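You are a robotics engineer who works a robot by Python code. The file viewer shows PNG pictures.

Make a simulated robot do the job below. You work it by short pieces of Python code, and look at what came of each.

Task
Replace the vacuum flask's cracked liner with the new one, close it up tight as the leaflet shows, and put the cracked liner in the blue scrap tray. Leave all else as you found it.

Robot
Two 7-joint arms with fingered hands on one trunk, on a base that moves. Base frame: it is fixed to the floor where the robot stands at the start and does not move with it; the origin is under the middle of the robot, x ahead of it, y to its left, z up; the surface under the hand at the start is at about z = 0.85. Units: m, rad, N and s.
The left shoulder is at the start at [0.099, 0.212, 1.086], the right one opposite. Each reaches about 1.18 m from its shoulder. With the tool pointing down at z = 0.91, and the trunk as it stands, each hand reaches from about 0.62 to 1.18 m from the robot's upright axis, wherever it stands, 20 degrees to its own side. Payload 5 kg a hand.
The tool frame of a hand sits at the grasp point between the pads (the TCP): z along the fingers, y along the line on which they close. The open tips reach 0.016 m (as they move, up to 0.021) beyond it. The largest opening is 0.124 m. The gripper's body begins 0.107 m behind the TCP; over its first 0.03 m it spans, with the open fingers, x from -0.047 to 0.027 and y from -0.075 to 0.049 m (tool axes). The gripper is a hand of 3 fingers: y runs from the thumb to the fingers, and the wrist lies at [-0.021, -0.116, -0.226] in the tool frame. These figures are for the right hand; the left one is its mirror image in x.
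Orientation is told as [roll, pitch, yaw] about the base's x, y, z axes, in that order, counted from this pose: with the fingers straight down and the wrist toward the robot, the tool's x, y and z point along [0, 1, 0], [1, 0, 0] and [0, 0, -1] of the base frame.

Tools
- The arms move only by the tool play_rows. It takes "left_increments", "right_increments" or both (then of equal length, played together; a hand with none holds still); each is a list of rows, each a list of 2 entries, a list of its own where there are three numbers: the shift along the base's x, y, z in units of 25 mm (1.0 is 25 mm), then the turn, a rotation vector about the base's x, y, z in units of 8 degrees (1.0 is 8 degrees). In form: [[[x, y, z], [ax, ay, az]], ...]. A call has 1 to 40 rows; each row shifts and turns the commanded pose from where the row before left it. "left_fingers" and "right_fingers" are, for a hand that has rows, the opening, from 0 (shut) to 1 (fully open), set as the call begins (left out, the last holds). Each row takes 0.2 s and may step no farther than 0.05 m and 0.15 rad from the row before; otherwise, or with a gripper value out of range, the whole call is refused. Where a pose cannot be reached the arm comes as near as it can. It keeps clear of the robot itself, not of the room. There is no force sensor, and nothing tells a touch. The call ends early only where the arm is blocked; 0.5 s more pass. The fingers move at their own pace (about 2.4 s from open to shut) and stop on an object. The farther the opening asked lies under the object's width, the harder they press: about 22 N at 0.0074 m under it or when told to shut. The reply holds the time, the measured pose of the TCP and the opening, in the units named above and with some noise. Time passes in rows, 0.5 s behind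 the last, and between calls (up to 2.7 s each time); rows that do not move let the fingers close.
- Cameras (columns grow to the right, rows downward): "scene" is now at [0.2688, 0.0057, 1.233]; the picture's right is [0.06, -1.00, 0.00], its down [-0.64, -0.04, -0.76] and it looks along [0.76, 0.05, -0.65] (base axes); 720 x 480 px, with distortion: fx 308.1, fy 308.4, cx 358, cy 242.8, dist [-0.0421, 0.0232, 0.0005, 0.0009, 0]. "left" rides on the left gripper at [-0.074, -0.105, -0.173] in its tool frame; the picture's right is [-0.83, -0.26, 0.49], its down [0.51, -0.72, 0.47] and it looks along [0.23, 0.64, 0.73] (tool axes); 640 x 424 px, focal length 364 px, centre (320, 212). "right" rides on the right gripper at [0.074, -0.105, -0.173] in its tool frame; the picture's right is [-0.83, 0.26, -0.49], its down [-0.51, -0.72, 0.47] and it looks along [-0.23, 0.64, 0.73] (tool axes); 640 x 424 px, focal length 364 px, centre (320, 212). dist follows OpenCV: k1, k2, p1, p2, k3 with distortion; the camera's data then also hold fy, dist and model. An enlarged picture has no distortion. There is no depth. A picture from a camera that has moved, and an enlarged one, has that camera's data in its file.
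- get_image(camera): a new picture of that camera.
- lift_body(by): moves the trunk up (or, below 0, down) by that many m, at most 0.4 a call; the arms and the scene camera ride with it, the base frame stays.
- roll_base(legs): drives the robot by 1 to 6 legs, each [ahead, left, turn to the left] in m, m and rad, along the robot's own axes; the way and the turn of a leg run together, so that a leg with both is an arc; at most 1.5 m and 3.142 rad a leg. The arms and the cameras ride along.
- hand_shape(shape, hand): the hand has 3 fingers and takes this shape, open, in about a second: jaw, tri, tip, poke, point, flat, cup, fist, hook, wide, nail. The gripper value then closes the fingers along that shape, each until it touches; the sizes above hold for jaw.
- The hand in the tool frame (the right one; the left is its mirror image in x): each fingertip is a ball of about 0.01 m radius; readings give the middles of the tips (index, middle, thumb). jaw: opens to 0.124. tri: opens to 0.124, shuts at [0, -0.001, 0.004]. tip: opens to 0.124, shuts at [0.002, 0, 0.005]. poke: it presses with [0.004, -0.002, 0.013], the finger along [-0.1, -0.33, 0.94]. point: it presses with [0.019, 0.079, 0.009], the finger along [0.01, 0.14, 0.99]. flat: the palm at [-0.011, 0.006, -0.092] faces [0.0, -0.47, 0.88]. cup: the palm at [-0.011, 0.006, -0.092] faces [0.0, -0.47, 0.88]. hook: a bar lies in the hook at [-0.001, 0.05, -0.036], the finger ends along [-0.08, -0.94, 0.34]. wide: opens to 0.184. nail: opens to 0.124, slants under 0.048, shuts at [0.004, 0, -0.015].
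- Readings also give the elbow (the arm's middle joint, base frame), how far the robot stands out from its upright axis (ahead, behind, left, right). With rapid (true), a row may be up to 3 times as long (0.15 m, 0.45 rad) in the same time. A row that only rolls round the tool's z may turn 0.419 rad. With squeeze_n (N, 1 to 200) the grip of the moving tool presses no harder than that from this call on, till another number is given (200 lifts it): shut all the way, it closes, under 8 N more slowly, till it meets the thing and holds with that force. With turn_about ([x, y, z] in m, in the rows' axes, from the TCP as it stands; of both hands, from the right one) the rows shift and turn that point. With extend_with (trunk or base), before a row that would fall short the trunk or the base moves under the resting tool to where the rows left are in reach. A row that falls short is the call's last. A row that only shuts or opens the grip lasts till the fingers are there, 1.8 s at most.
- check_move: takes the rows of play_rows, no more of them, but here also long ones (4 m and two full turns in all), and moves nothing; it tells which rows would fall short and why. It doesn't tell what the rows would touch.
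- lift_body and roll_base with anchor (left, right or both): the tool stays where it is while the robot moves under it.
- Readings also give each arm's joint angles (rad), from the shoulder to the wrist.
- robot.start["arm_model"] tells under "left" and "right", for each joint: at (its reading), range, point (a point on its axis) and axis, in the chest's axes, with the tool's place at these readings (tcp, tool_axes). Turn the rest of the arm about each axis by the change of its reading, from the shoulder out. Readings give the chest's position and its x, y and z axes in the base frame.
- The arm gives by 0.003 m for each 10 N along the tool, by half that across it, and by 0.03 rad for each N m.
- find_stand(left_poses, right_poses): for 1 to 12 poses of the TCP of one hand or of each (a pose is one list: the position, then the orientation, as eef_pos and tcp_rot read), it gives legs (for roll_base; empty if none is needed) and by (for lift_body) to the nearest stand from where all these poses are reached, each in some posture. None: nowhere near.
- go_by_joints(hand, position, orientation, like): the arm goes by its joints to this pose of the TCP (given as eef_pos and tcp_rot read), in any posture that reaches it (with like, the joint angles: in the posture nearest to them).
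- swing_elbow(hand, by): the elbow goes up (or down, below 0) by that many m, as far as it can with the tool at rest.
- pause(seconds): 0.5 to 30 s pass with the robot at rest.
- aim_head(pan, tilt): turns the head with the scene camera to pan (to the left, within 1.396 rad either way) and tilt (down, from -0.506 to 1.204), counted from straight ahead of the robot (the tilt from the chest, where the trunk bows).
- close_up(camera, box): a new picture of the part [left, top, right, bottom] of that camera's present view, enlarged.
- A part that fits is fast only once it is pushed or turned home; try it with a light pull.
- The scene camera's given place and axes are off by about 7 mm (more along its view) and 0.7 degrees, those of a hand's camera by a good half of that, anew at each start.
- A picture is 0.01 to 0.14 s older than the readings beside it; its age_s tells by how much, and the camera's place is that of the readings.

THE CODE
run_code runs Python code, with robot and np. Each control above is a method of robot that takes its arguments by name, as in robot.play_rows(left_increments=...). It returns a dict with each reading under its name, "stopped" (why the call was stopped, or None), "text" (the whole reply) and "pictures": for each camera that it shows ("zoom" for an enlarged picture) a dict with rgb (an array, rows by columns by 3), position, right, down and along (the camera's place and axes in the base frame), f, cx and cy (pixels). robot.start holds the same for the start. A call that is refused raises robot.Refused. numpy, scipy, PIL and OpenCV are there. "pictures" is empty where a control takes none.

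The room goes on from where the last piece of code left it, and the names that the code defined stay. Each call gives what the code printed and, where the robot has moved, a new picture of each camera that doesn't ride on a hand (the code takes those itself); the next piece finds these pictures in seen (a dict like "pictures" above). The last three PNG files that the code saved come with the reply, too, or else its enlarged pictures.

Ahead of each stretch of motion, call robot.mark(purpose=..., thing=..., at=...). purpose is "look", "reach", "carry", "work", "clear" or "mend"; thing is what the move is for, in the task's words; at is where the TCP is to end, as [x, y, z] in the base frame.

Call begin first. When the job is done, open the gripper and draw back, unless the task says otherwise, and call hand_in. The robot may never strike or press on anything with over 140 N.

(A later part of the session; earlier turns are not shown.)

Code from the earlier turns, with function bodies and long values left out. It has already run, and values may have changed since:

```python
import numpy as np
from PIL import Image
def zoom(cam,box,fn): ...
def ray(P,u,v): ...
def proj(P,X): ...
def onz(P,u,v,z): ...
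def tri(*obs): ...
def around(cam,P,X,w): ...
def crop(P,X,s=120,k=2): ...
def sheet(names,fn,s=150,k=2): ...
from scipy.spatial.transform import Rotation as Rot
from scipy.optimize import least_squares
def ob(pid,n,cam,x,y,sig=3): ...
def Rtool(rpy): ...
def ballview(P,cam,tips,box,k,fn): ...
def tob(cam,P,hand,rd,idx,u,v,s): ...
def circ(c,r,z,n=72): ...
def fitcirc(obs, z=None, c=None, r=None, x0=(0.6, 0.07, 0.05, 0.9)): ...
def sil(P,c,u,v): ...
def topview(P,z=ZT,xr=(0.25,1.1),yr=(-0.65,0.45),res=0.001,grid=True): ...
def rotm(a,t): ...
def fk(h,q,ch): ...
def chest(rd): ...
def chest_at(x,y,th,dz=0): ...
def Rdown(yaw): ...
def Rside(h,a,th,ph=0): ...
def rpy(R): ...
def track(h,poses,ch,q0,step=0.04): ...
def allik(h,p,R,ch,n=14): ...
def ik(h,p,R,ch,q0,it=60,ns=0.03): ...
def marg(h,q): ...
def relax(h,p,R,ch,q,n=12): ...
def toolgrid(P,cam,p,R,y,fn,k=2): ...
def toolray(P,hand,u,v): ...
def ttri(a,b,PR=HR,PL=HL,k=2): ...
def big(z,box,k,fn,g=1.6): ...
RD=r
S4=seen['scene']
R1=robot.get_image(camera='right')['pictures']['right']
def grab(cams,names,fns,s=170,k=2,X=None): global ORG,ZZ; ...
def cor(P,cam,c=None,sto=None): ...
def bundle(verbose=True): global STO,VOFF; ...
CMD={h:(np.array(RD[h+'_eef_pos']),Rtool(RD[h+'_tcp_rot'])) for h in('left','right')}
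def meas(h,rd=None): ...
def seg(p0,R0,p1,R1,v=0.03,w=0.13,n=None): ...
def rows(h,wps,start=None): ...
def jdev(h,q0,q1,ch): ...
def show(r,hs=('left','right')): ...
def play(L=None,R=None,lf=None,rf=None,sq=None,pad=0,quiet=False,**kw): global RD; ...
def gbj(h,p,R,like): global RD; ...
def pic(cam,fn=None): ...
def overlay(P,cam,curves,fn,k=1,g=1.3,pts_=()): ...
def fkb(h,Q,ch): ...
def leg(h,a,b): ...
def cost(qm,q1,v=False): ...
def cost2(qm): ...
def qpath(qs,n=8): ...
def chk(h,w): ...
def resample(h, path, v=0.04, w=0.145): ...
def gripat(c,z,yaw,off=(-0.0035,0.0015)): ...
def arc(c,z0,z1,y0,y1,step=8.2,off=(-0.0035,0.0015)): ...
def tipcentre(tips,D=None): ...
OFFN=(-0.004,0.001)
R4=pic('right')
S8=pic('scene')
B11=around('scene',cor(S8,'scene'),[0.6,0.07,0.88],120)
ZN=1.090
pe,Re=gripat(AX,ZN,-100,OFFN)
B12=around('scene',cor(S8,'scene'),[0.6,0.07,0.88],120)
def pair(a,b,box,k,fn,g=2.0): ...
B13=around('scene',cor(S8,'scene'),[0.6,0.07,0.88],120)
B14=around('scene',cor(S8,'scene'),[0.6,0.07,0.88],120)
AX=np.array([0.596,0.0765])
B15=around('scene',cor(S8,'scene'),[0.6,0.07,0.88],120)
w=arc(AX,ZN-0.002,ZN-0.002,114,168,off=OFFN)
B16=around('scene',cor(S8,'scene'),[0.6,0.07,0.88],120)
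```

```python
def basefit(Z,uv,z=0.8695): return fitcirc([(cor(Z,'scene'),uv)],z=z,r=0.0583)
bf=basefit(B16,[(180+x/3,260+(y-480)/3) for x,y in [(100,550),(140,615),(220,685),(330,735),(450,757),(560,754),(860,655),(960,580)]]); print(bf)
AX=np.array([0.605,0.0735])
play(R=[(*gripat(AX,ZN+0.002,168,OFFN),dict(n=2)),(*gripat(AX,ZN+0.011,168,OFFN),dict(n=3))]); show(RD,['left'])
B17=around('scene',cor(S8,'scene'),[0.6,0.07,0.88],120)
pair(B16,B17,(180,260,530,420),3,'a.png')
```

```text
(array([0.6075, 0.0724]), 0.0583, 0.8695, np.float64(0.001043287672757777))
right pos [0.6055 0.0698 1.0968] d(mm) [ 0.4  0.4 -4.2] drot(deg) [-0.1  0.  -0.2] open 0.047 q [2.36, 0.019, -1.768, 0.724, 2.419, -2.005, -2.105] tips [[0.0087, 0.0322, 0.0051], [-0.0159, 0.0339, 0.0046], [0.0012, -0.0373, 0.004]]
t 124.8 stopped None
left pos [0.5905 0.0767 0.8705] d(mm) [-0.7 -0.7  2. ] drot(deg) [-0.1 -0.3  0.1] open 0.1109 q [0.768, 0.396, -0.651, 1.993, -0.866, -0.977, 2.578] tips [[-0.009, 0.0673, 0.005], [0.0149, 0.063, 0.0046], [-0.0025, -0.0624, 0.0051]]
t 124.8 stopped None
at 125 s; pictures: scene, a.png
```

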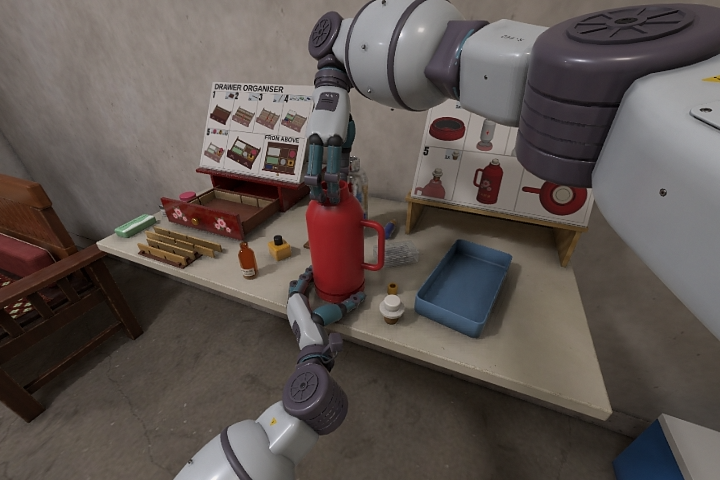

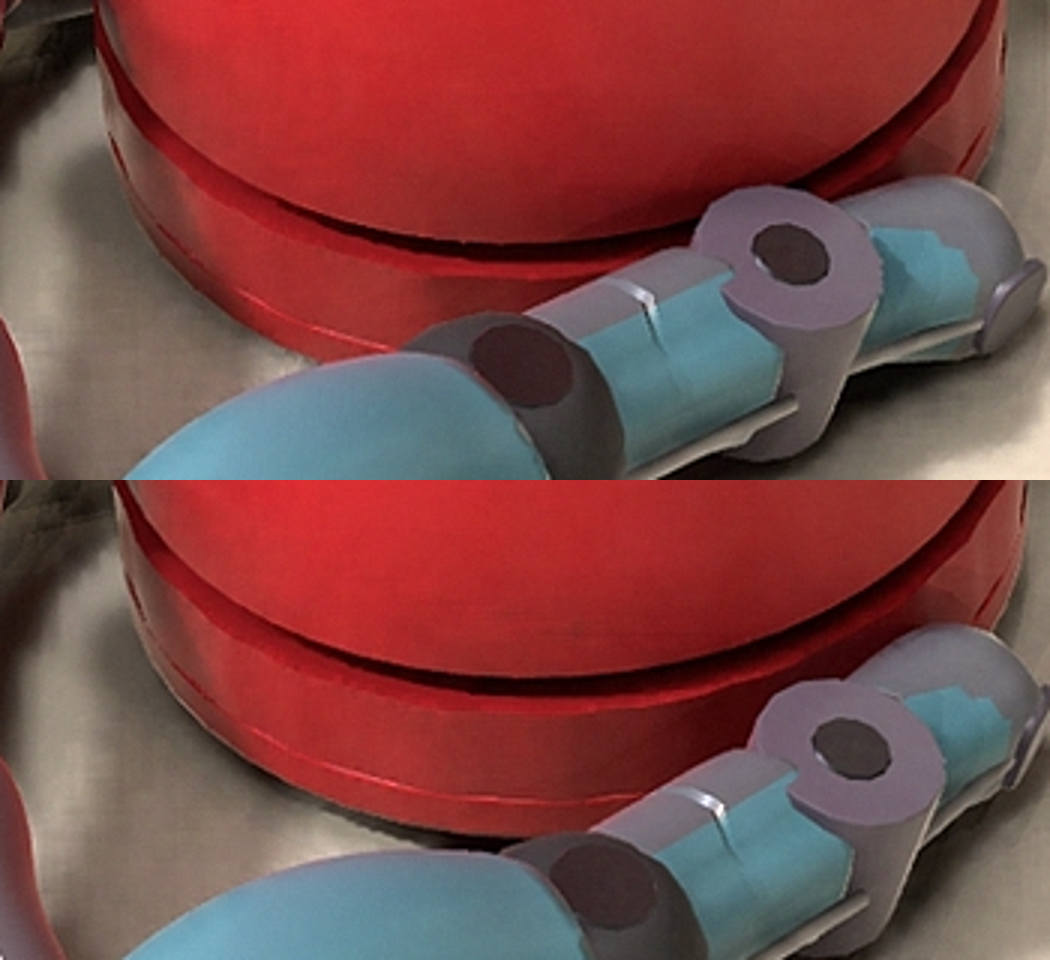

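```python
play(L=[CMD['left']],lf=0.8,pad=1,quiet=True)
A0=AX.copy(); AX=np.array([0.595,0.0765])
ys=np.linspace(168,-5,22)[1:]
w=[(*gripat(A0+(AX-A0)*min(1,k/10),ZN+0.013,y,OFFN),dict(n=1)) for k,y in enumerate(ys,1)]+[(*gripat(AX,ZN+0.013,-5,OFFN),dict(n=1)),(*gripat(AX,ZN-0.003,-5,OFFN),dict(n=4))]
play(R=w)
B18=around('scene',cor(S8,'scene'),[0.6,0.07,0.88],120)
play(R=arc(AX,ZN-0.003,ZN-0.002,-5,80,off=OFFN))
B19=around('scene',cor(S8,'scene'),[0.6,0.07,0.88],120)
pair(B18,B19,(180,260,530,420),3,'a.png')
```

```text
right pos [0.5941 0.0807 1.0911] d(mm) [-0.3  0.1  4.1] drot(deg) [-0.1 -0.2  0.2] open 0.0479 q [2.641, 0.318, -1.937, 1.698, 1.381, -1.237, 1.508] tips [[0.009, 0.0308, 0.0053], [-0.0157, 0.0341, 0.0043], [0.001, -0.0379, 0.0028]]
t 134.6 stopped None
right pos [0.5908 0.0764 1.0926] d(mm) [-0.1  0.2  4.6] drot(deg) [ 0.1 -0.2  0. ] open 0.0484 q [2.328, 0.466, -1.588, 1.471, 2.009, -1.066, -0.443] tips [[0.0085, 0.0323, 0.0047], [-0.0157, 0.0341, 0.0043], [0.002, -0.0365, 0.0033]]
t 137.4 stopped None
at 137 s; pictures: scene, a.png
```

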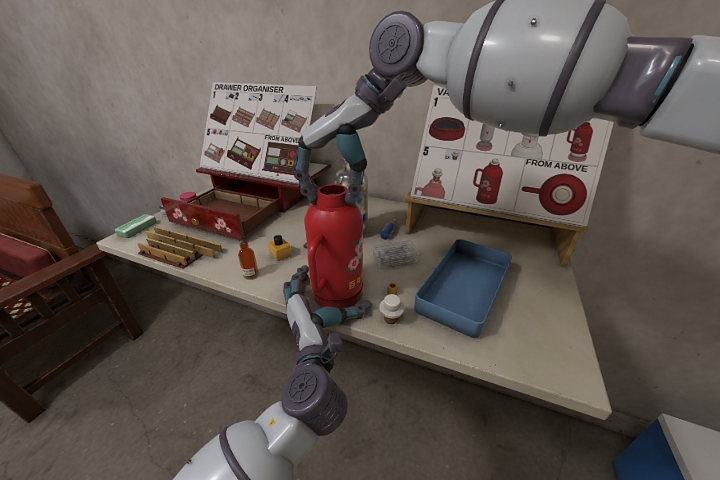

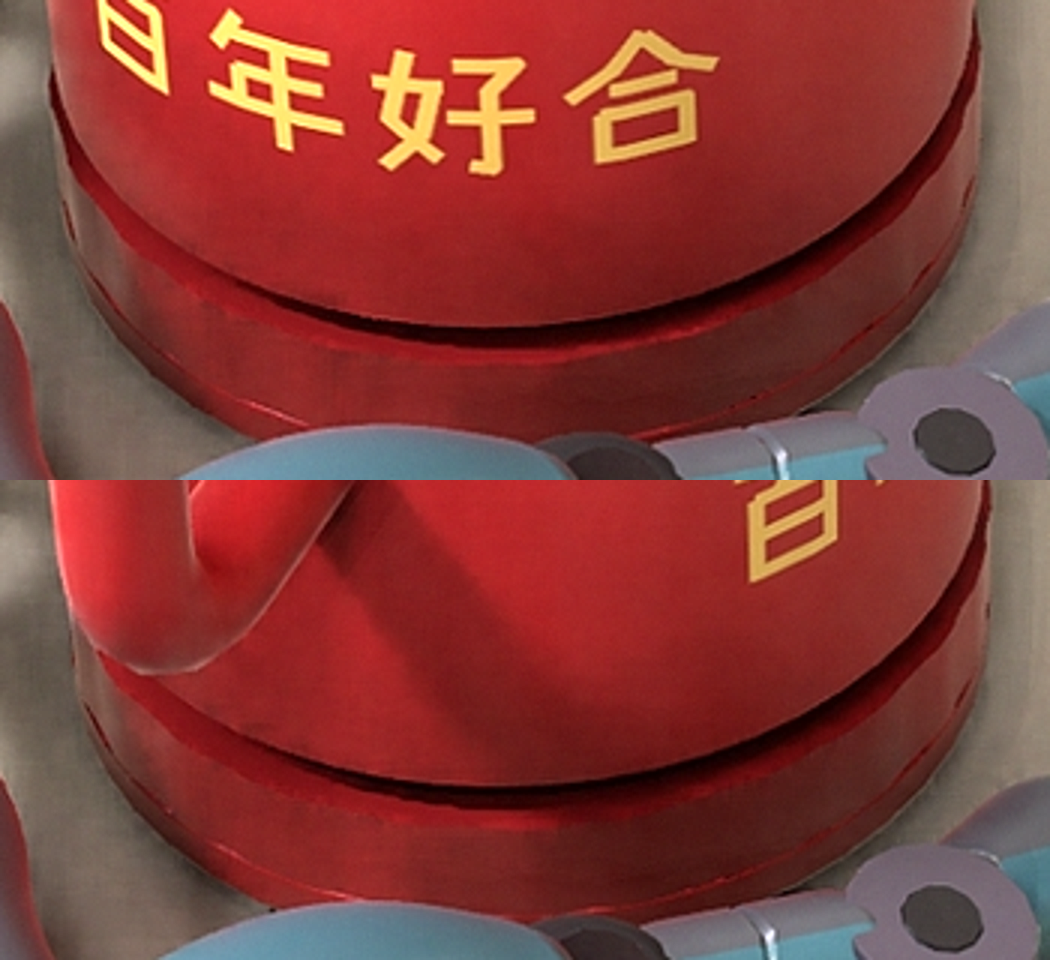

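```python
play(R=arc(AX,ZN-0.002,ZN-0.001,80,160,off=OFFN))
B20=around('scene',cor(S8,'scene'),[0.6,0.07,0.88],120)
play(R=[(*gripat(AX,ZN+0.012,160,OFFN),dict(n=4))])
B21=around('scene',cor(S8,'scene'),[0.6,0.07,0.88],120)
pair(B20,B21,(180,260,530,420),3,'a.png')
```

```text
right pos [0.5946 0.0713 1.093 ] d(mm) [ 0.  -1.1  4. ] drot(deg) [ 0.4 -0.2 -0.2] open 0.0481 q [2.243, 0.091, -1.443, 0.84, 2.203, -1.99, -1.843] tips [[0.0097, 0.0307, 0.0034], [-0.0157, 0.0341, 0.0043], [0.002, -0.0365, 0.0033]]
t 139.9 stopped None
right pos [0.5962 0.072  1.1013] d(mm) [ 1.6 -0.4 -0.7] drot(deg) [ 0.2 -0.1 -0. ] open 0.0481 q [2.25, 0.08, -1.436, 0.824, 2.199, -2.005, -1.841] tips [[0.009, 0.0322, 0.005], [-0.016, 0.0346, 0.0049], [0.0012, -0.0364, 0.0028]]
t 141.2 stopped None
at 141 s; pictures: scene, a.png
```

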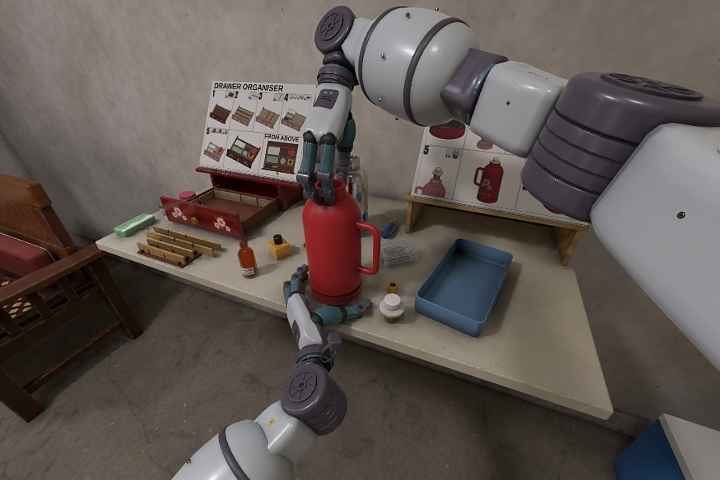

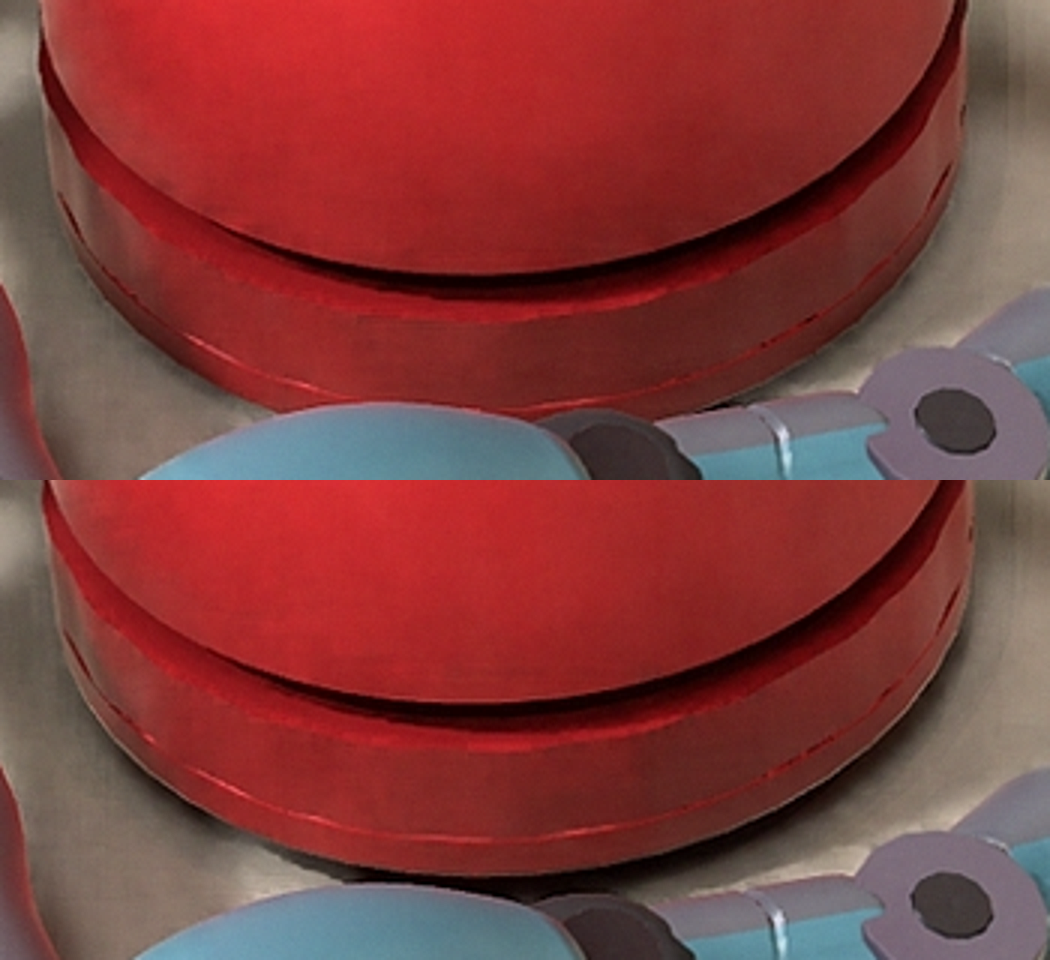

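```python
ys=np.linspace(160,-55,27)[1:]
w=[(*gripat(AX,ZN+0.010,y,OFFN),dict(n=1)) for y in ys]+[(*gripat(AX,ZN+0.010,-55,OFFN),dict(n=1)),(*gripat(AX,ZN-0.001,-55,OFFN),dict(n=4))]
play(R=w)
B22=around('scene',cor(S8,'scene'),[0.6,0.07,0.88],120)
play(R=arc(AX,ZN-0.001,ZN+0.0005,-55,90,off=OFFN))
B23=around('scene',cor(S8,'scene'),[0.6,0.07,0.88],120)
pair(B22,B23,(180,260,530,420),3,'a.png')
```

```text
right pos [0.5986 0.0791 1.0941] d(mm) [ 0.9 -0.5  5.1] drot(deg) [-0.1 -0.3  0.2] open 0.0474 q [2.594, 0.113, -1.915, 1.445, 1.546, -1.742, 2.159] tips [[0.0101, 0.0313, 0.0054], [-0.0157, 0.0344, 0.0039], [0.0025, -0.0366, 0.0042]]
t 148.1 stopped None
right pos [0.5903 0.0761 1.0967] d(mm) [-0.7  0.6  6.2] drot(deg) [-0.1 -0.   0.2] open 0.0485 q [2.271, 0.431, -1.497, 1.391, 2.056, -1.199, -0.642] tips [[0.0085, 0.031, 0.0036], [-0.0157, 0.0344, 0.0039], [0.0004, -0.0364, 0.0021]]
t 152.5 stopped None
at 153 s; pictures: scene, a.png
```

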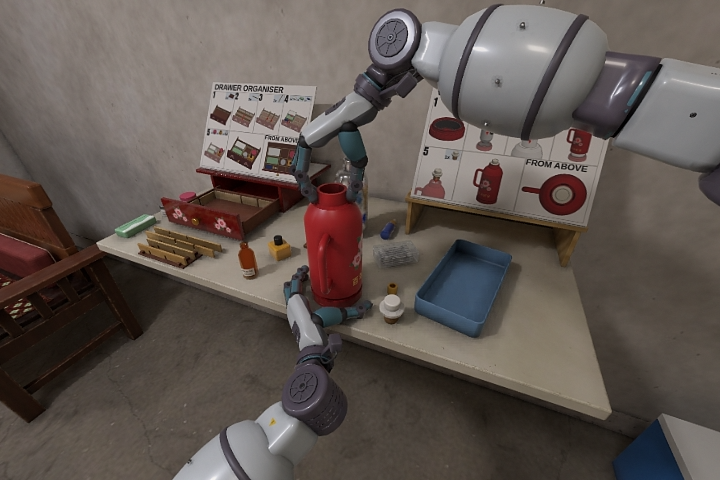

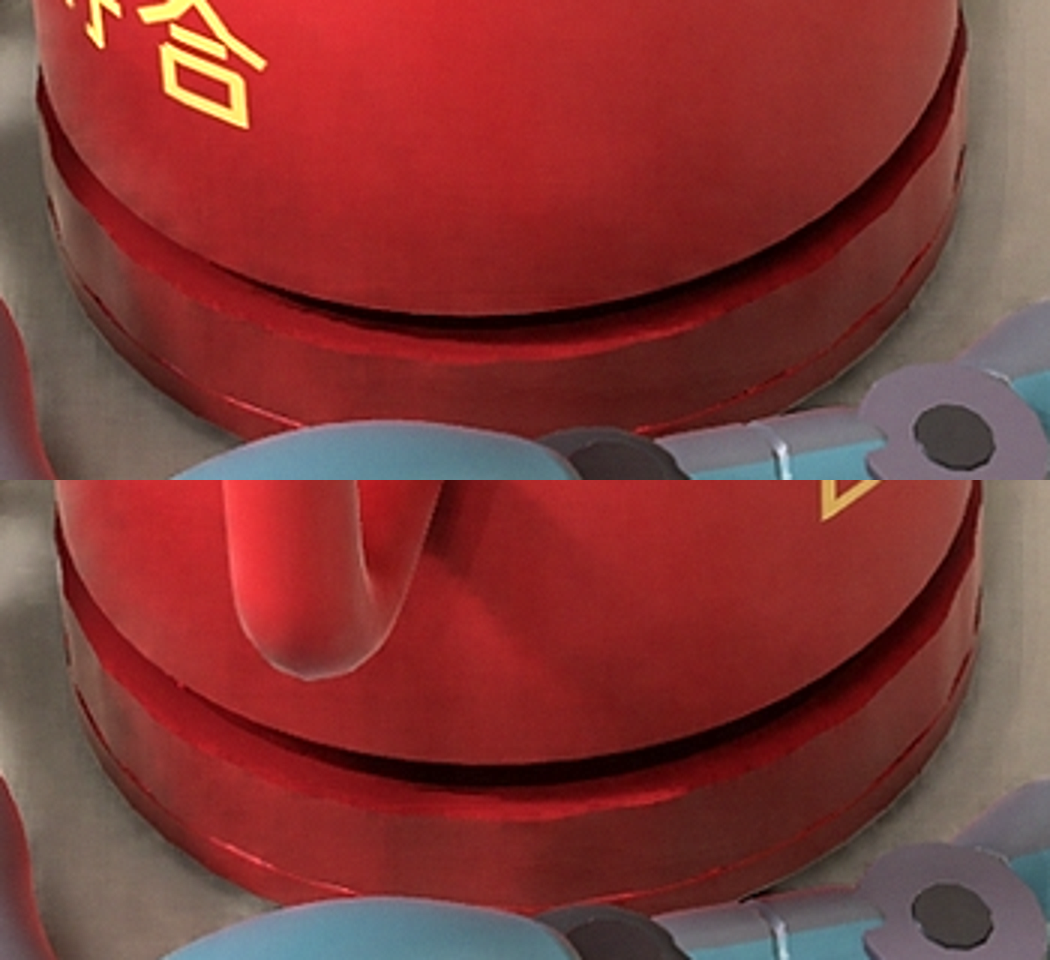

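```python
play(R=arc(AX,ZN+0.0005,ZN+0.002,90,150,off=OFFN))
B24=around('scene',cor(S8,'scene'),[0.6,0.07,0.88],120)
play(R=[(*gripat(AX,ZN+0.015,150,OFFN),dict(n=4))])
B25=around('scene',cor(S8,'scene'),[0.6,0.07,0.88],120)
pair(B24,B25,(180,260,530,420),3,'a.png')
```

```text
right pos [0.5921 0.0713 1.0952] d(mm) [-1.8 -1.2  3.2] drot(deg) [ 0.1 -0.1  0. ] open 0.0479 q [2.231, 0.141, -1.412, 0.908, 2.208, -1.895, -1.669] tips [[0.0085, 0.031, 0.0036], [-0.0157, 0.0344, 0.0039], [0.002, -0.0367, 0.0039]]
t 154.8 stopped None
right pos [0.5941 0.0712 1.1041] d(mm) [ 0.2 -1.3 -0.9] drot(deg) [-0.1  0.1 -0.1] open 0.0476 q [2.238, 0.134, -1.405, 0.895, 2.206, -1.911, -1.665] tips [[0.0085, 0.031, 0.0036], [-0.0157, 0.0344, 0.0039], [0.0023, -0.0365, 0.0041]]
t 156.1 stopped None
at 156 s; pictures: scene, a.png
```

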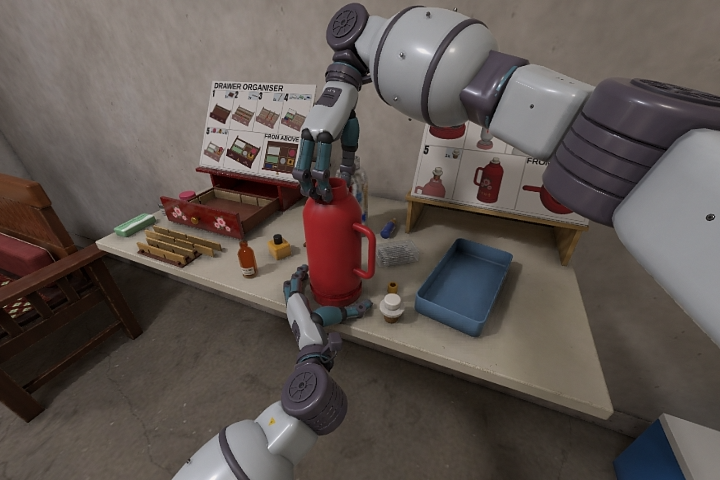

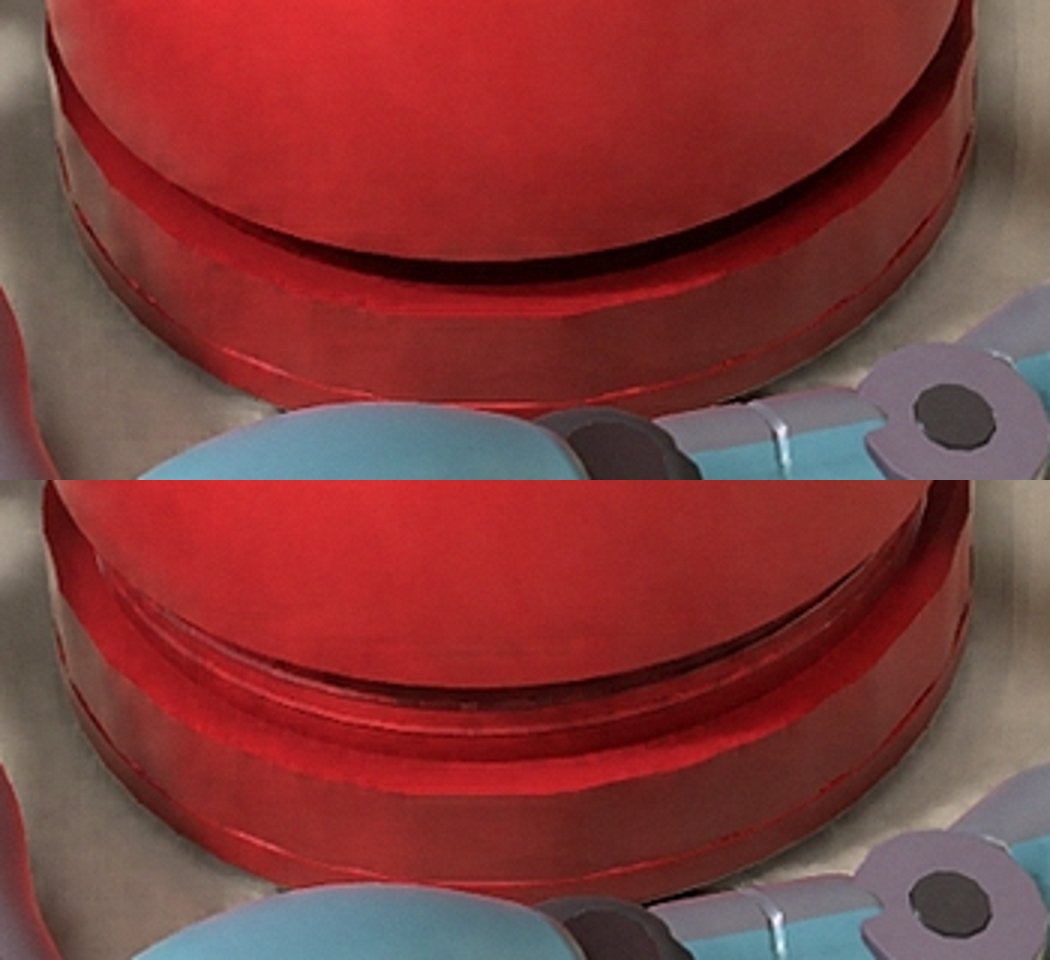

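```python
robot.mark(purpose='carry',thing='shell of the vacuum flask',at=[0.45,-0.345,1.066])
BASE=basefit(B25,[(180+x/3,260+(y-480)/3) for x,y in [(48,560),(100,650),(180,720),(290,770),(420,794),(560,794),(700,770),(820,715),(910,630),(965,540)]]); print(BASE)
w=arc(AX,ZN+0.015,ZN+0.085,150,120,step=4.3,off=OFFN)
print(chk('right',w+[(*gripat(AX,1.33,75,OFFN),dict(n=8))]))
play(R=w)
B26=around('scene',cor(S8,'scene'),[0.6,0.07,0.91],120); Image.fromarray(B26['rgb']).save('a.png'); L6=pic('left','b.png')
```

```text
(array([0.5985, 0.0751]), 0.0583, 0.8695, np.float64(0.0007470371626890487))
every row is in reach
right pos [0.5941 0.0741 1.1725] d(mm) [ 2.1  0.5 -2.5] drot(deg) [-0.3  0.1  0.4] open 0.0477 q [2.297, 0.257, -1.374, 1.059, 2.22, -1.641, -1.159] tips [[0.0088, 0.0307, 0.0052], [-0.0157, 0.0344, 0.0039], [0.0029, -0.0357, 0.004]]
t 158.1 stopped None
at 158 s; pictures: scene, a.png, b.png
```

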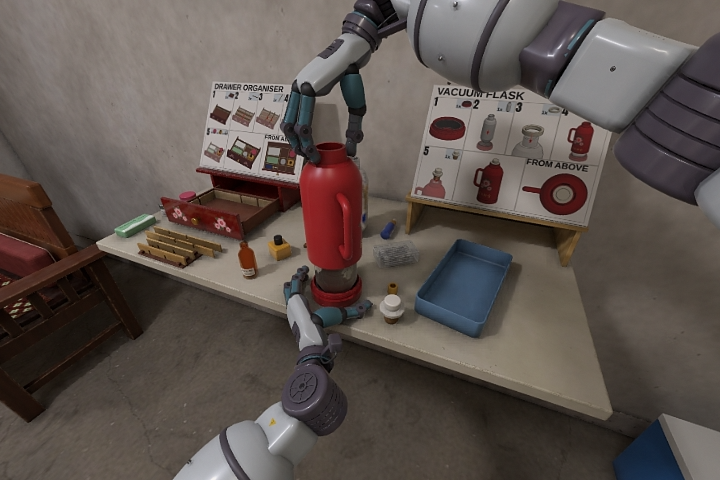

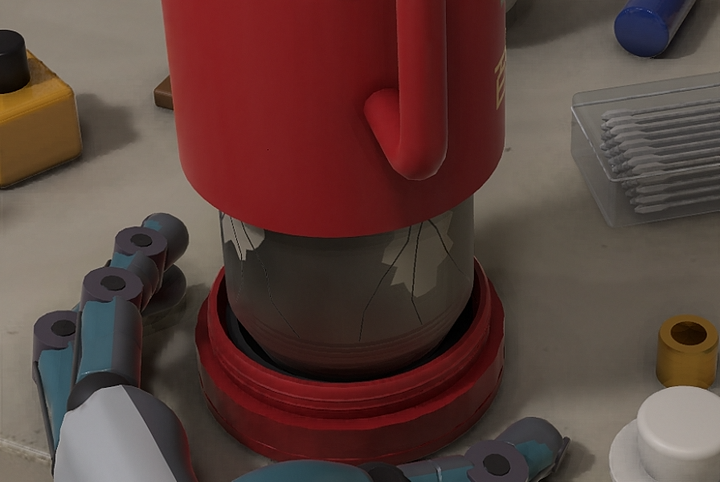

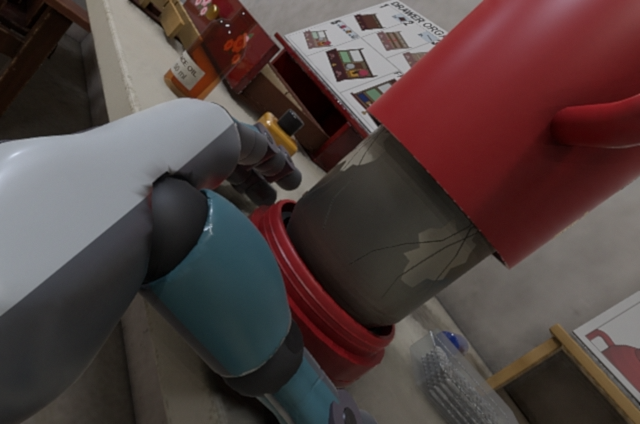

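```python
S4c=cor(S4,'scene'); print([onz(S4c,u,v,0.848)[:2] for u,v in [(609,414),(590,335),(574,270),(450,362)]])
SHP=np.array([0.445,-0.335]); YP=58
w=arc(AX+[0.0005,-0.001],ZN+0.085,1.335,120,80,step=3.6,off=OFFN)
w2=[(*gripat([0.57,0.0],1.34,72,OFFN),dict(v=0.025)),(*gripat([0.50,-0.15],1.29,64,OFFN),dict(v=0.04)),(*gripat([0.455,-0.29],1.18,YP,OFFN),dict(v=0.04)),(*gripat(SHP,1.12,YP,OFFN),dict(v=0.03)),(*gripat(SHP,1.08,YP,OFFN),dict(v=0.015))]
print(len(rows('right',w+w2)),chk('right',w+w2))
play(R=w)
S9=pic('scene'); T=around('scene',cor(S9,'scene'),[*AX,1.08],120); Image.fromarray(T['rgb']).save('a.png'); T0=T
```

```text
[array([ 0.33  , -0.3723]), array([ 0.485 , -0.4351]), array([ 0.6939, -0.5179]), array([ 0.4166, -0.1454])]
32 every row is in reach
right pos [0.5925 0.0749 1.3326] d(mm) [ 1.1 -0.3 -2.4] drot(deg) [-0.   0.1  0.3] open 0.0471 q [2.545, 0.326, -1.436, 1.131, 2.152, -1.407, -0.476] tips [[0.0088, 0.0307, 0.0052], [-0.0163, 0.0337, 0.0053], [0.0025, -0.0361, 0.0037]]
t 161.0 stopped None
at 161 s; pictures: scene, a.png
```

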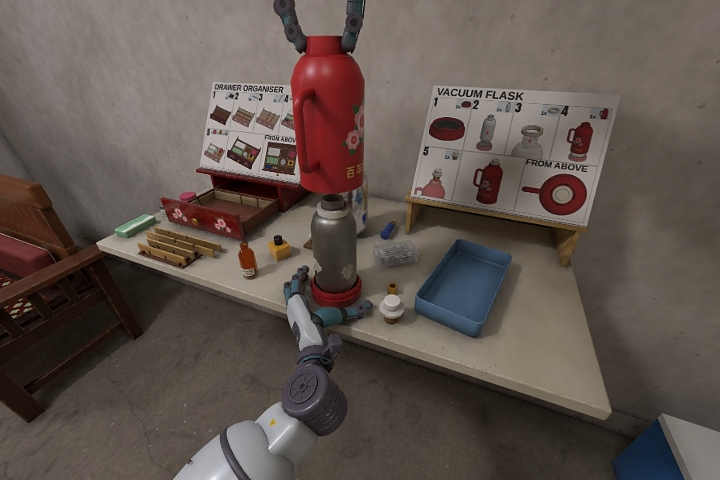

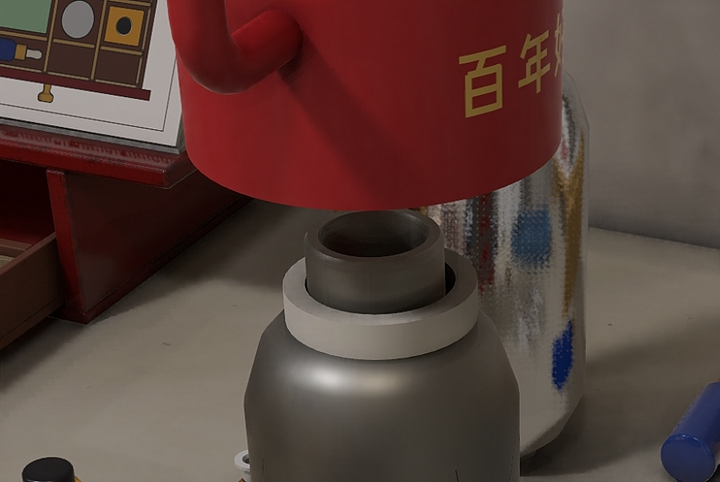

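```python
play(R=w2)
S10=pic('scene'); V=around('scene',cor(S10,'scene'),[*SHP,0.88],160); overlay(V,'scene',[circ(SHP,0.057,0.848),circ(SHP,0.057,0.8615)],'a.png',k=1.3)
```

```text
right pos [ 0.4407 -0.3342  1.0799] d(mm) [-0.4 -0.5 -0.1] drot(deg) [0. 0. 0.] open 0.0471 q [2.384, 1.347, -1.595, 1.97, 1.965, -1.166, -0.407] tips [[0.0088, 0.0307, 0.0052], [-0.0163, 0.0337, 0.0053], [0.0035, -0.0358, 0.0044]]
t 165.5 stopped None
at 165 s; pictures: scene, a.png
```

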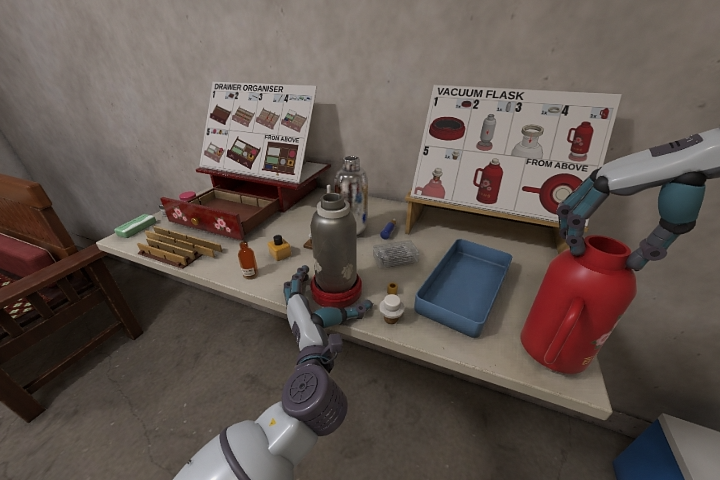

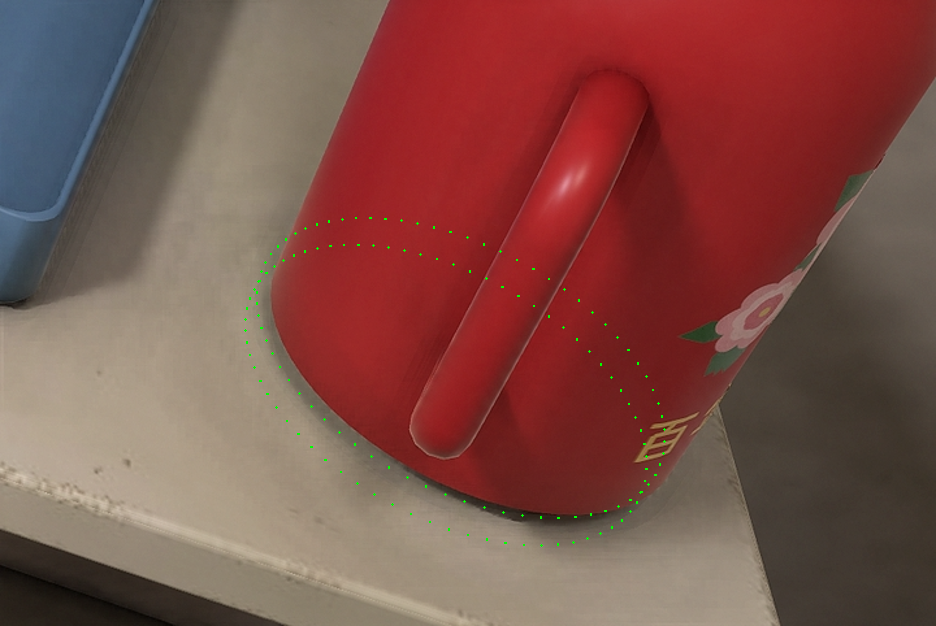

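```python
play(R=[(*gripat(SHP,1.069,YP,OFFN),dict(n=2)),(*gripat(SHP,1.064,YP,OFFN),dict(n=2))])
T0c=cor(T0,'scene'); BC=np.array([0.5985,0.0751])
print('mouth',fitcirc([(T0c,[(320,235),(340,219),(375,213),(410,219),(428,233),(410,251),(375,257),(340,251)])],r=0.0175,x0=(.6,.07,.017,1.08)))
for n,(u,v) in dict(neckL=(304,240),neckR=(444,236),ringL=(283,285),ringR=(478,278),ringLb=(285,318),ringRb=(478,312),bodyL=(244,410),bodyR=(519,405),shL=(270,335),shR=(495,330)).items(): print(n,sil(T0c,BC,u,v))
print('ring top',fitcirc([(T0c,[(283,285),(300,308),(340,321),(380,324),(420,320),(460,303),(478,278)])],c=[0.5985,0.0745],x0=(.6,.07,.03,1.07)))
print('ring bot',fitcirc([(T0c,[(285,320),(300,340),(340,356),(380,360),(420,355),(460,338),(478,313)])],c=[0.5985,0.0745],x0=(.6,.07,.03,1.07)))
```

```text
right pos [ 0.4421 -0.3345  1.0671] d(mm) [ 1.  -0.8  3.1] drot(deg) [-0.  -0.1  0.1] open 0.0473 q [2.363, 1.354, -1.597, 1.977, 1.953, -1.145, -0.415] tips [[0.0086, 0.0314, 0.0041], [-0.0163, 0.0337, 0.0053], [0.0014, -0.0364, 0.0036]]
t 166.7 stopped None
mouth (array([0.6302, 0.0785]), 0.0175, np.float64(1.0672691969980512), np.float64(0.0010220017828087465))
neckL (0.0215, 1.0814)
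neckR (-0.0226, 1.0808)
ringL (0.0293, 1.0665)
ringR (-0.0331, 1.0662)
ringLb (0.0295, 1.0547)
ringRb (-0.0329, 1.0539)
bodyL (0.0454, 1.0227)
bodyR (-0.046, 1.0195)
shL (0.0347, 1.0492)
shR (-0.0383, 1.0475)
ring top (array([0.5985, 0.0745]), np.float64(0.031128247919044123), np.float64(1.0663164168960693), np.float64(0.0013519143765928707))
ring bot (array([0.5985, 0.0745]), np.float64(0.03099761441930654), np.float64(1.053947510360041), np.float64(0.0013818453509834572))
at 167 s; pictures: scene
```

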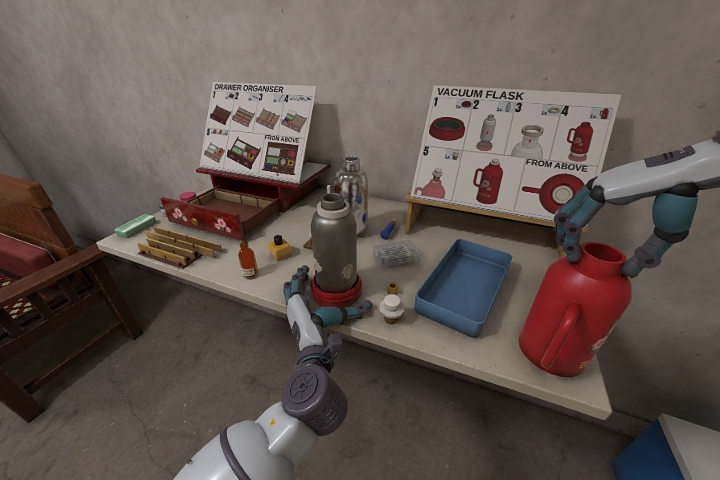

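```python
R4c=cor(R4,'right'); R1c=cor(R1,'right')
TV=around('scene',cor(S10,'scene'),[0.616,-0.225,0.88],170)
tray=np.array([[0.541,-0.093],[0.467,-0.214],[0.691,-0.360],[0.765,-0.234]])
def rect(c,a,L,W,z,n=25):
    u=np.array([np.cos(a),np.sin(a)]);v=np.array([-u[1],u[0]]); P=[c+sx*L/2*u+sy*W/2*v for sx,sy in((-1,-1),(1,-1),(1,1),(-1,1),(-1,-1))]
    return np.array([[*(p+(q-p)*t),z] for p,q in zip(P[:-1],P[1:]) for t in np.linspace(0,1,n)])
ta=np.radians(-32.5); TRC=np.array([0.616,-0.224])
overlay(TV,'scene',[rect(TRC,ta,0.275,0.15,0.893)],'a.png',k=1.4); overlay(R4,'right',[rect(TRC,ta,0.275,0.15,0.893)],'b.png',k=2)
RG=Rside('left',-33,0,0); PG=np.array([*BC,0.963])-0.009*RG[:,2]
for psi,mid in ((57.5,Rside('left',-33,45)),(-122.5,None)):
    Rf=Rdown(psi); pf=np.array([*TRC,0.908])
    if mid is None: mid=Rot.from_rotvec((RG[:,2]+[0,0,-1])/np.sqrt(2)*(-np.pi/2)).as_matrix()@RG; print(mid[:,2],mid[:,0])
    w=[(PG,RG,dict(n=2)),(PG+[0,0,0.06],RG,dict(n=1)),(np.array([0.61,-0.07,1.05]),mid,dict(n=6)),(pf+[0,0,0.08],Rf,dict(n=6)),(pf,Rf,dict(n=2)),(pf+[0,0,0.2],Rf,dict(n=2)),(np.array([0.853,0.053,1.13]),Rdown(-20),dict(n=6)),(np.array([0.853,0.053,1.068]),Rdown(-20),dict(n=2))]
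    print(psi,chk('left',w))
    for x in track('left',[(a[0],a[1]) for a in w],chest(RD),np.array(RD['left_joint angles'])): print('  ',round(x[1],3),np.round(x[0],2),x[2][3])
```

```text
57.5 left hand would fall short: row 17 (row 17: the arm would meet the other arm; short by 0.033 m and 0.0 rad; another posture of the arm reaches the last pose; with extend_
   0.0 [ 0.76  0.31 -0.48  2.12 -0.61 -0.9   2.4 ] [0.0254 0.3416 0.7356]
   0.0 [ 0.84  0.29 -0.45  2.18 -0.51 -1.    2.28] [0.0578 0.3307 0.7433]
   0.0 [ 1.33 -0.02 -0.64  1.94 -0.3  -1.92  1.72] [0.253  0.1791 0.8606]
   0.092 [ 2.2  -0.16 -1.62  1.08  1.14 -1.94  2.15] [0.3594 0.0962 1.2161]
   0.0 [ 2.18 -0.18 -1.77  1.08  1.22 -1.82  2.22] [0.3591 0.0909 1.1981]
   0.0 [ 2.54 -0.21 -1.89  1.01  1.59 -1.81  2.09] [0.3186 0.0752 1.3582]
   0.0 [ 2.27  0.25 -1.42  0.77  1.42 -1.17  0.18] [0.3612 0.2959 1.2537]
   0.0 [ 2.19  0.29 -1.41  0.84  1.37 -1.12  0.22] [0.3627 0.311  1.2177]
[ 0.8045  0.3207 -0.5   ] [ 0.0342 -0.8653 -0.5   ]
-122.5 left hand would fall short: row 8, 9, 10, 11, 12, 13, 14, 15, 16, 17, 18, 19, 20, 21, 22, 23, 24, 25 (row 8: joint 2, 6 at its end (1 is at the shoulder); short by 0.012 
   0.0 [ 0.76  0.31 -0.48  2.12 -0.61 -0.9   2.4 ] [0.0254 0.3416 0.7356]
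   0.0 [ 0.84  0.29 -0.45  2.18 -0.51 -1.    2.28] [0.0578 0.3307 0.7433]
   0.146 [ 1.22 -0.37 -0.43  1.67 -0.83 -1.98  2.97] [0.1949 0.0226 0.8548]
   0.545 [ 2.47 -0.37  2.54  1.16 -1.64 -1.82  2.97] [0.3307 0.0556 1.3057]
   0.481 [ 2.36 -0.37  2.54  1.21 -1.59 -1.88  2.97] [0.3417 0.0555 1.2593]
   0.559 [ 2.62 -0.37  2.54  1.16 -1.69 -1.91  2.97] [0.3064 0.0556 1.3704]
   0.682 [ 2.94 -0.37  2.54  1.92 -0.35 -1.14  2.97] [0.226  0.0558 1.4893]
   0.687 [ 2.94 -0.37  2.54  1.99 -0.43 -1.19  2.97] [0.226  0.0558 1.4893]
at 167 s; pictures: scene, a.png, b.png
```

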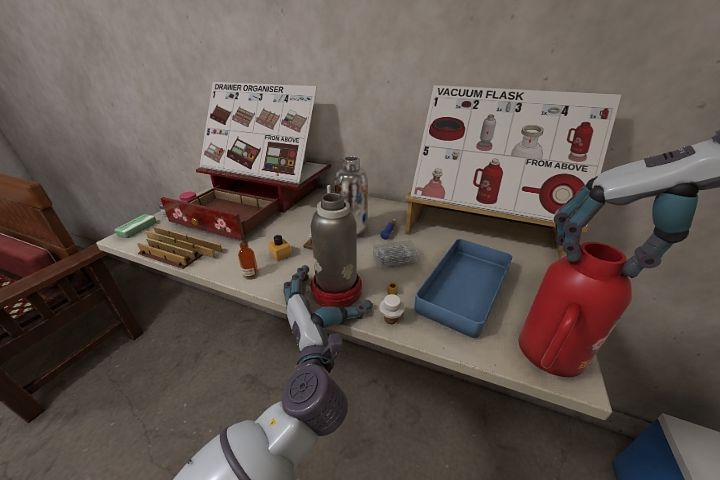

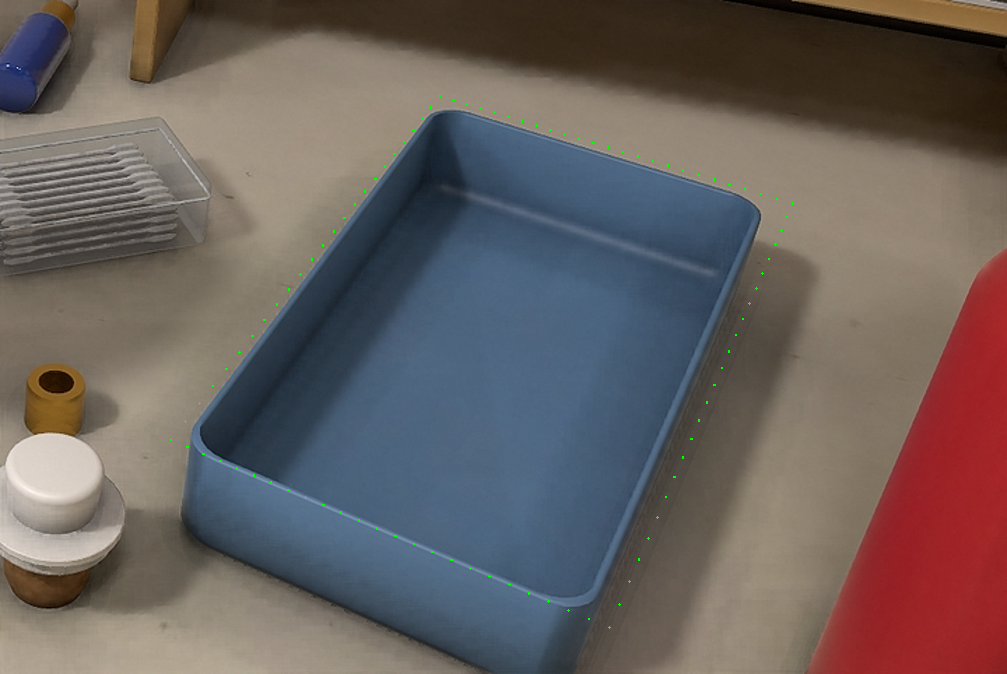

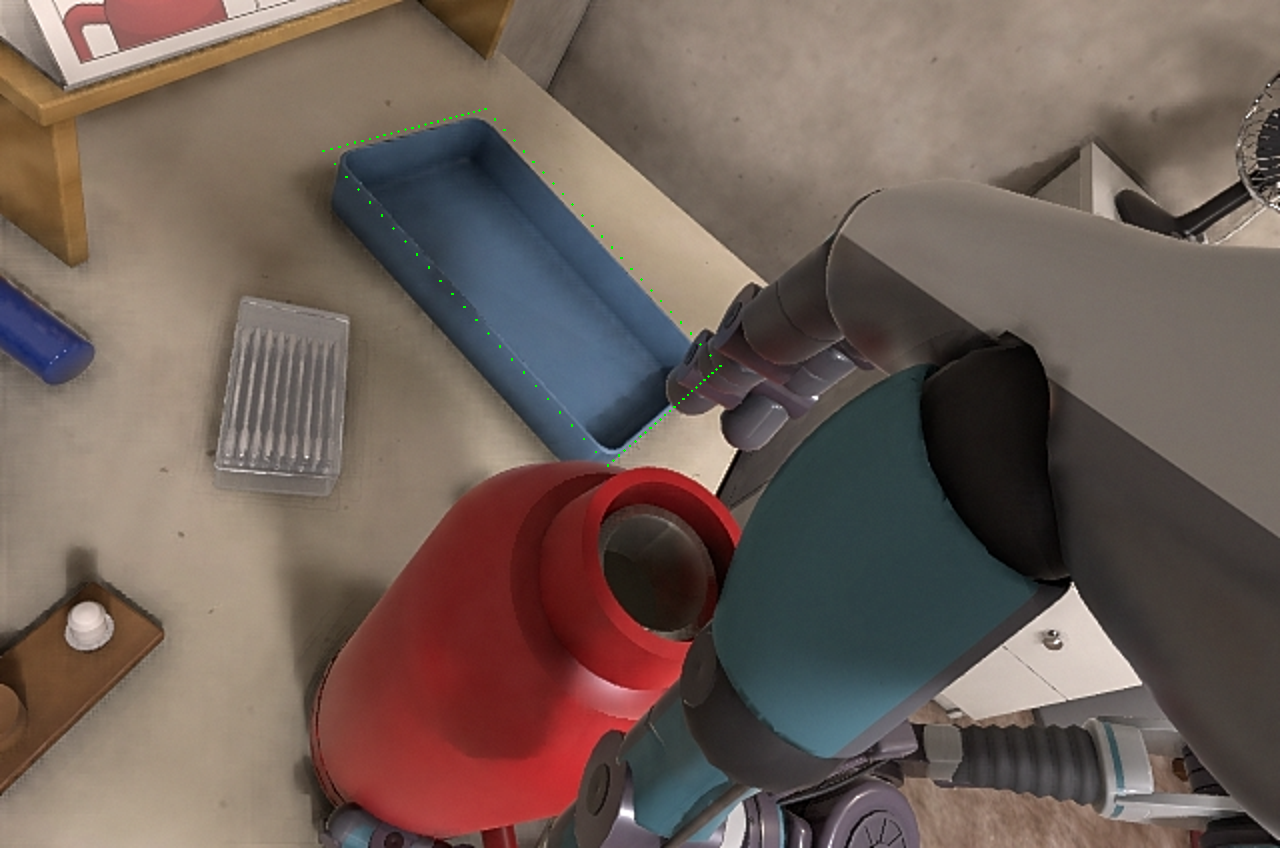

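```python
TVc=cor(TV,'scene')
E={'L':[(TVc,[(x/1.4,y/1.4) for x,y in [(195,425),(300,280),(425,119)]]),(R4c,[(x/2,y/2) for x,y in [(345,170),(470,310),(592,447)]])],
   'R':[(TVc,[(x/1.4,y/1.4) for x,y in [(603,585),(680,405),(760,222)]]),(R4c,[(x/2,y/2) for x,y in [(492,125),(590,230),(685,335)]])],
   'N':[(TVc,[(x/1.4,y/1.4) for x,y in [(205,458),(380,528),(555,602)]]),(R4c,[(x/2,y/2) for x,y in [(622,451),(668,412)]])],
   'F':[(TVc,[(x/1.4,y/1.4) for x,y in [(465,110),(600,150),(745,195)]]),(R4c,[(x/2,y/2) for x,y in [(350,150),(410,134),(472,118)]])]}
def tres(x):
    c,a,L,W,z=x[:2],x[2],x[3],x[4],x[5]; u=np.array([np.cos(a),np.sin(a)]);v=np.array([-u[1],u[0]]); o=[]
    for k,l in E.items():
        for P,uv in l:
            for p in uv:
                d=onz(P,*p,z)[:2]-c; o.append({'L':d@v-W/2,'R':d@v+W/2,'N':d@u+L/2,'F':d@u-L/2}[k])
    return np.array(o)
s=least_squares(tres,[0.615,-0.223,ta,0.27,0.14,0.893],x_scale=1e-3); print(s.x,np.degrees(s.x[2]),np.abs(s.fun).max()); TRAY=s.x
Rf=Rdown(-122.5); pf=np.array([*TRAY[:2],0.908]); mid=Rot.from_rotvec((RG[:,2]+[0,0,-1])/np.sqrt(2)*(np.pi/2)).as_matrix()@RG; print(mid[:,2],mid[:,0])
w=[(PG,RG,dict(n=2)),(PG+[0,0,0.06],RG,dict(n=1)),(np.array([0.61,-0.07,1.05]),mid,dict(n=6)),(pf+[0,0,0.08],Rf,dict(n=6)),(pf,Rf,dict(n=2)),(pf+[0,0,0.12],Rf,dict(n=2)),(np.array([0.75,0.0,1.14]),Rdown(-50),dict(n=6)),(np.array([0.853,0.053,1.13]),Rdown(-20),dict(n=6)),(np.array([0.853,0.053,1.068]),Rdown(-20),dict(n=2))]
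print(chk('left',w))
for x in track('left',[(a[0],a[1]) for a in w],chest(RD),np.array(RD['left_joint angles'])): print('  ',round(x[1],3),np.round(x[0],2),x[2][3])
```

```text
[ 0.6148 -0.2204 -0.564   0.2698  0.1411  0.8932] -32.31749060558614 0.0019968349669831353
[ 0.0342 -0.8653 -0.5   ] [ 0.8045  0.3207 -0.5   ]
left hand would fall short: row 31, 32, 33 (row 31: joint 3, 7 at its end (1 is at the shoulder); short by 0.015 m and 0.087 rad; another posture of the arm reaches the l
   0.0 [ 0.76  0.31 -0.48  2.12 -0.61 -0.9   2.4 ] [0.0254 0.3416 0.7356]
   0.0 [ 0.84  0.29 -0.45  2.18 -0.51 -1.    2.28] [0.0578 0.3307 0.7433]
   0.0 [ 1.86  0.75 -1.44  1.69 -0.    0.25  1.9 ] [0.2591 0.5097 1.0867]
   0.0 [ 2.22 -0.01 -1.71  0.82 -0.77  1.39  1.76] [0.3709 0.1677 1.2219]
   0.0 [ 2.11 -0.01 -1.69  0.82 -0.85  1.34  1.73] [0.3728 0.1674 1.1718]
   0.0 [ 2.22 -0.02 -1.6   0.81 -0.85  1.46  1.81] [0.3701 0.1659 1.2278]
   0.0 [ 2.48  0.37 -1.83  1.08 -1.08  0.99  2.91] [0.3274 0.3519 1.3315]
   0.029 [ 2.57  0.08 -2.54  0.63 -0.45  0.88  2.97] [0.3388 0.2268 1.3603]
   0.033 [ 2.53  0.1  -2.54  0.71 -0.47  0.78  2.97] [0.3453 0.2385 1.342 ]
at 167 s; pictures: scene
```

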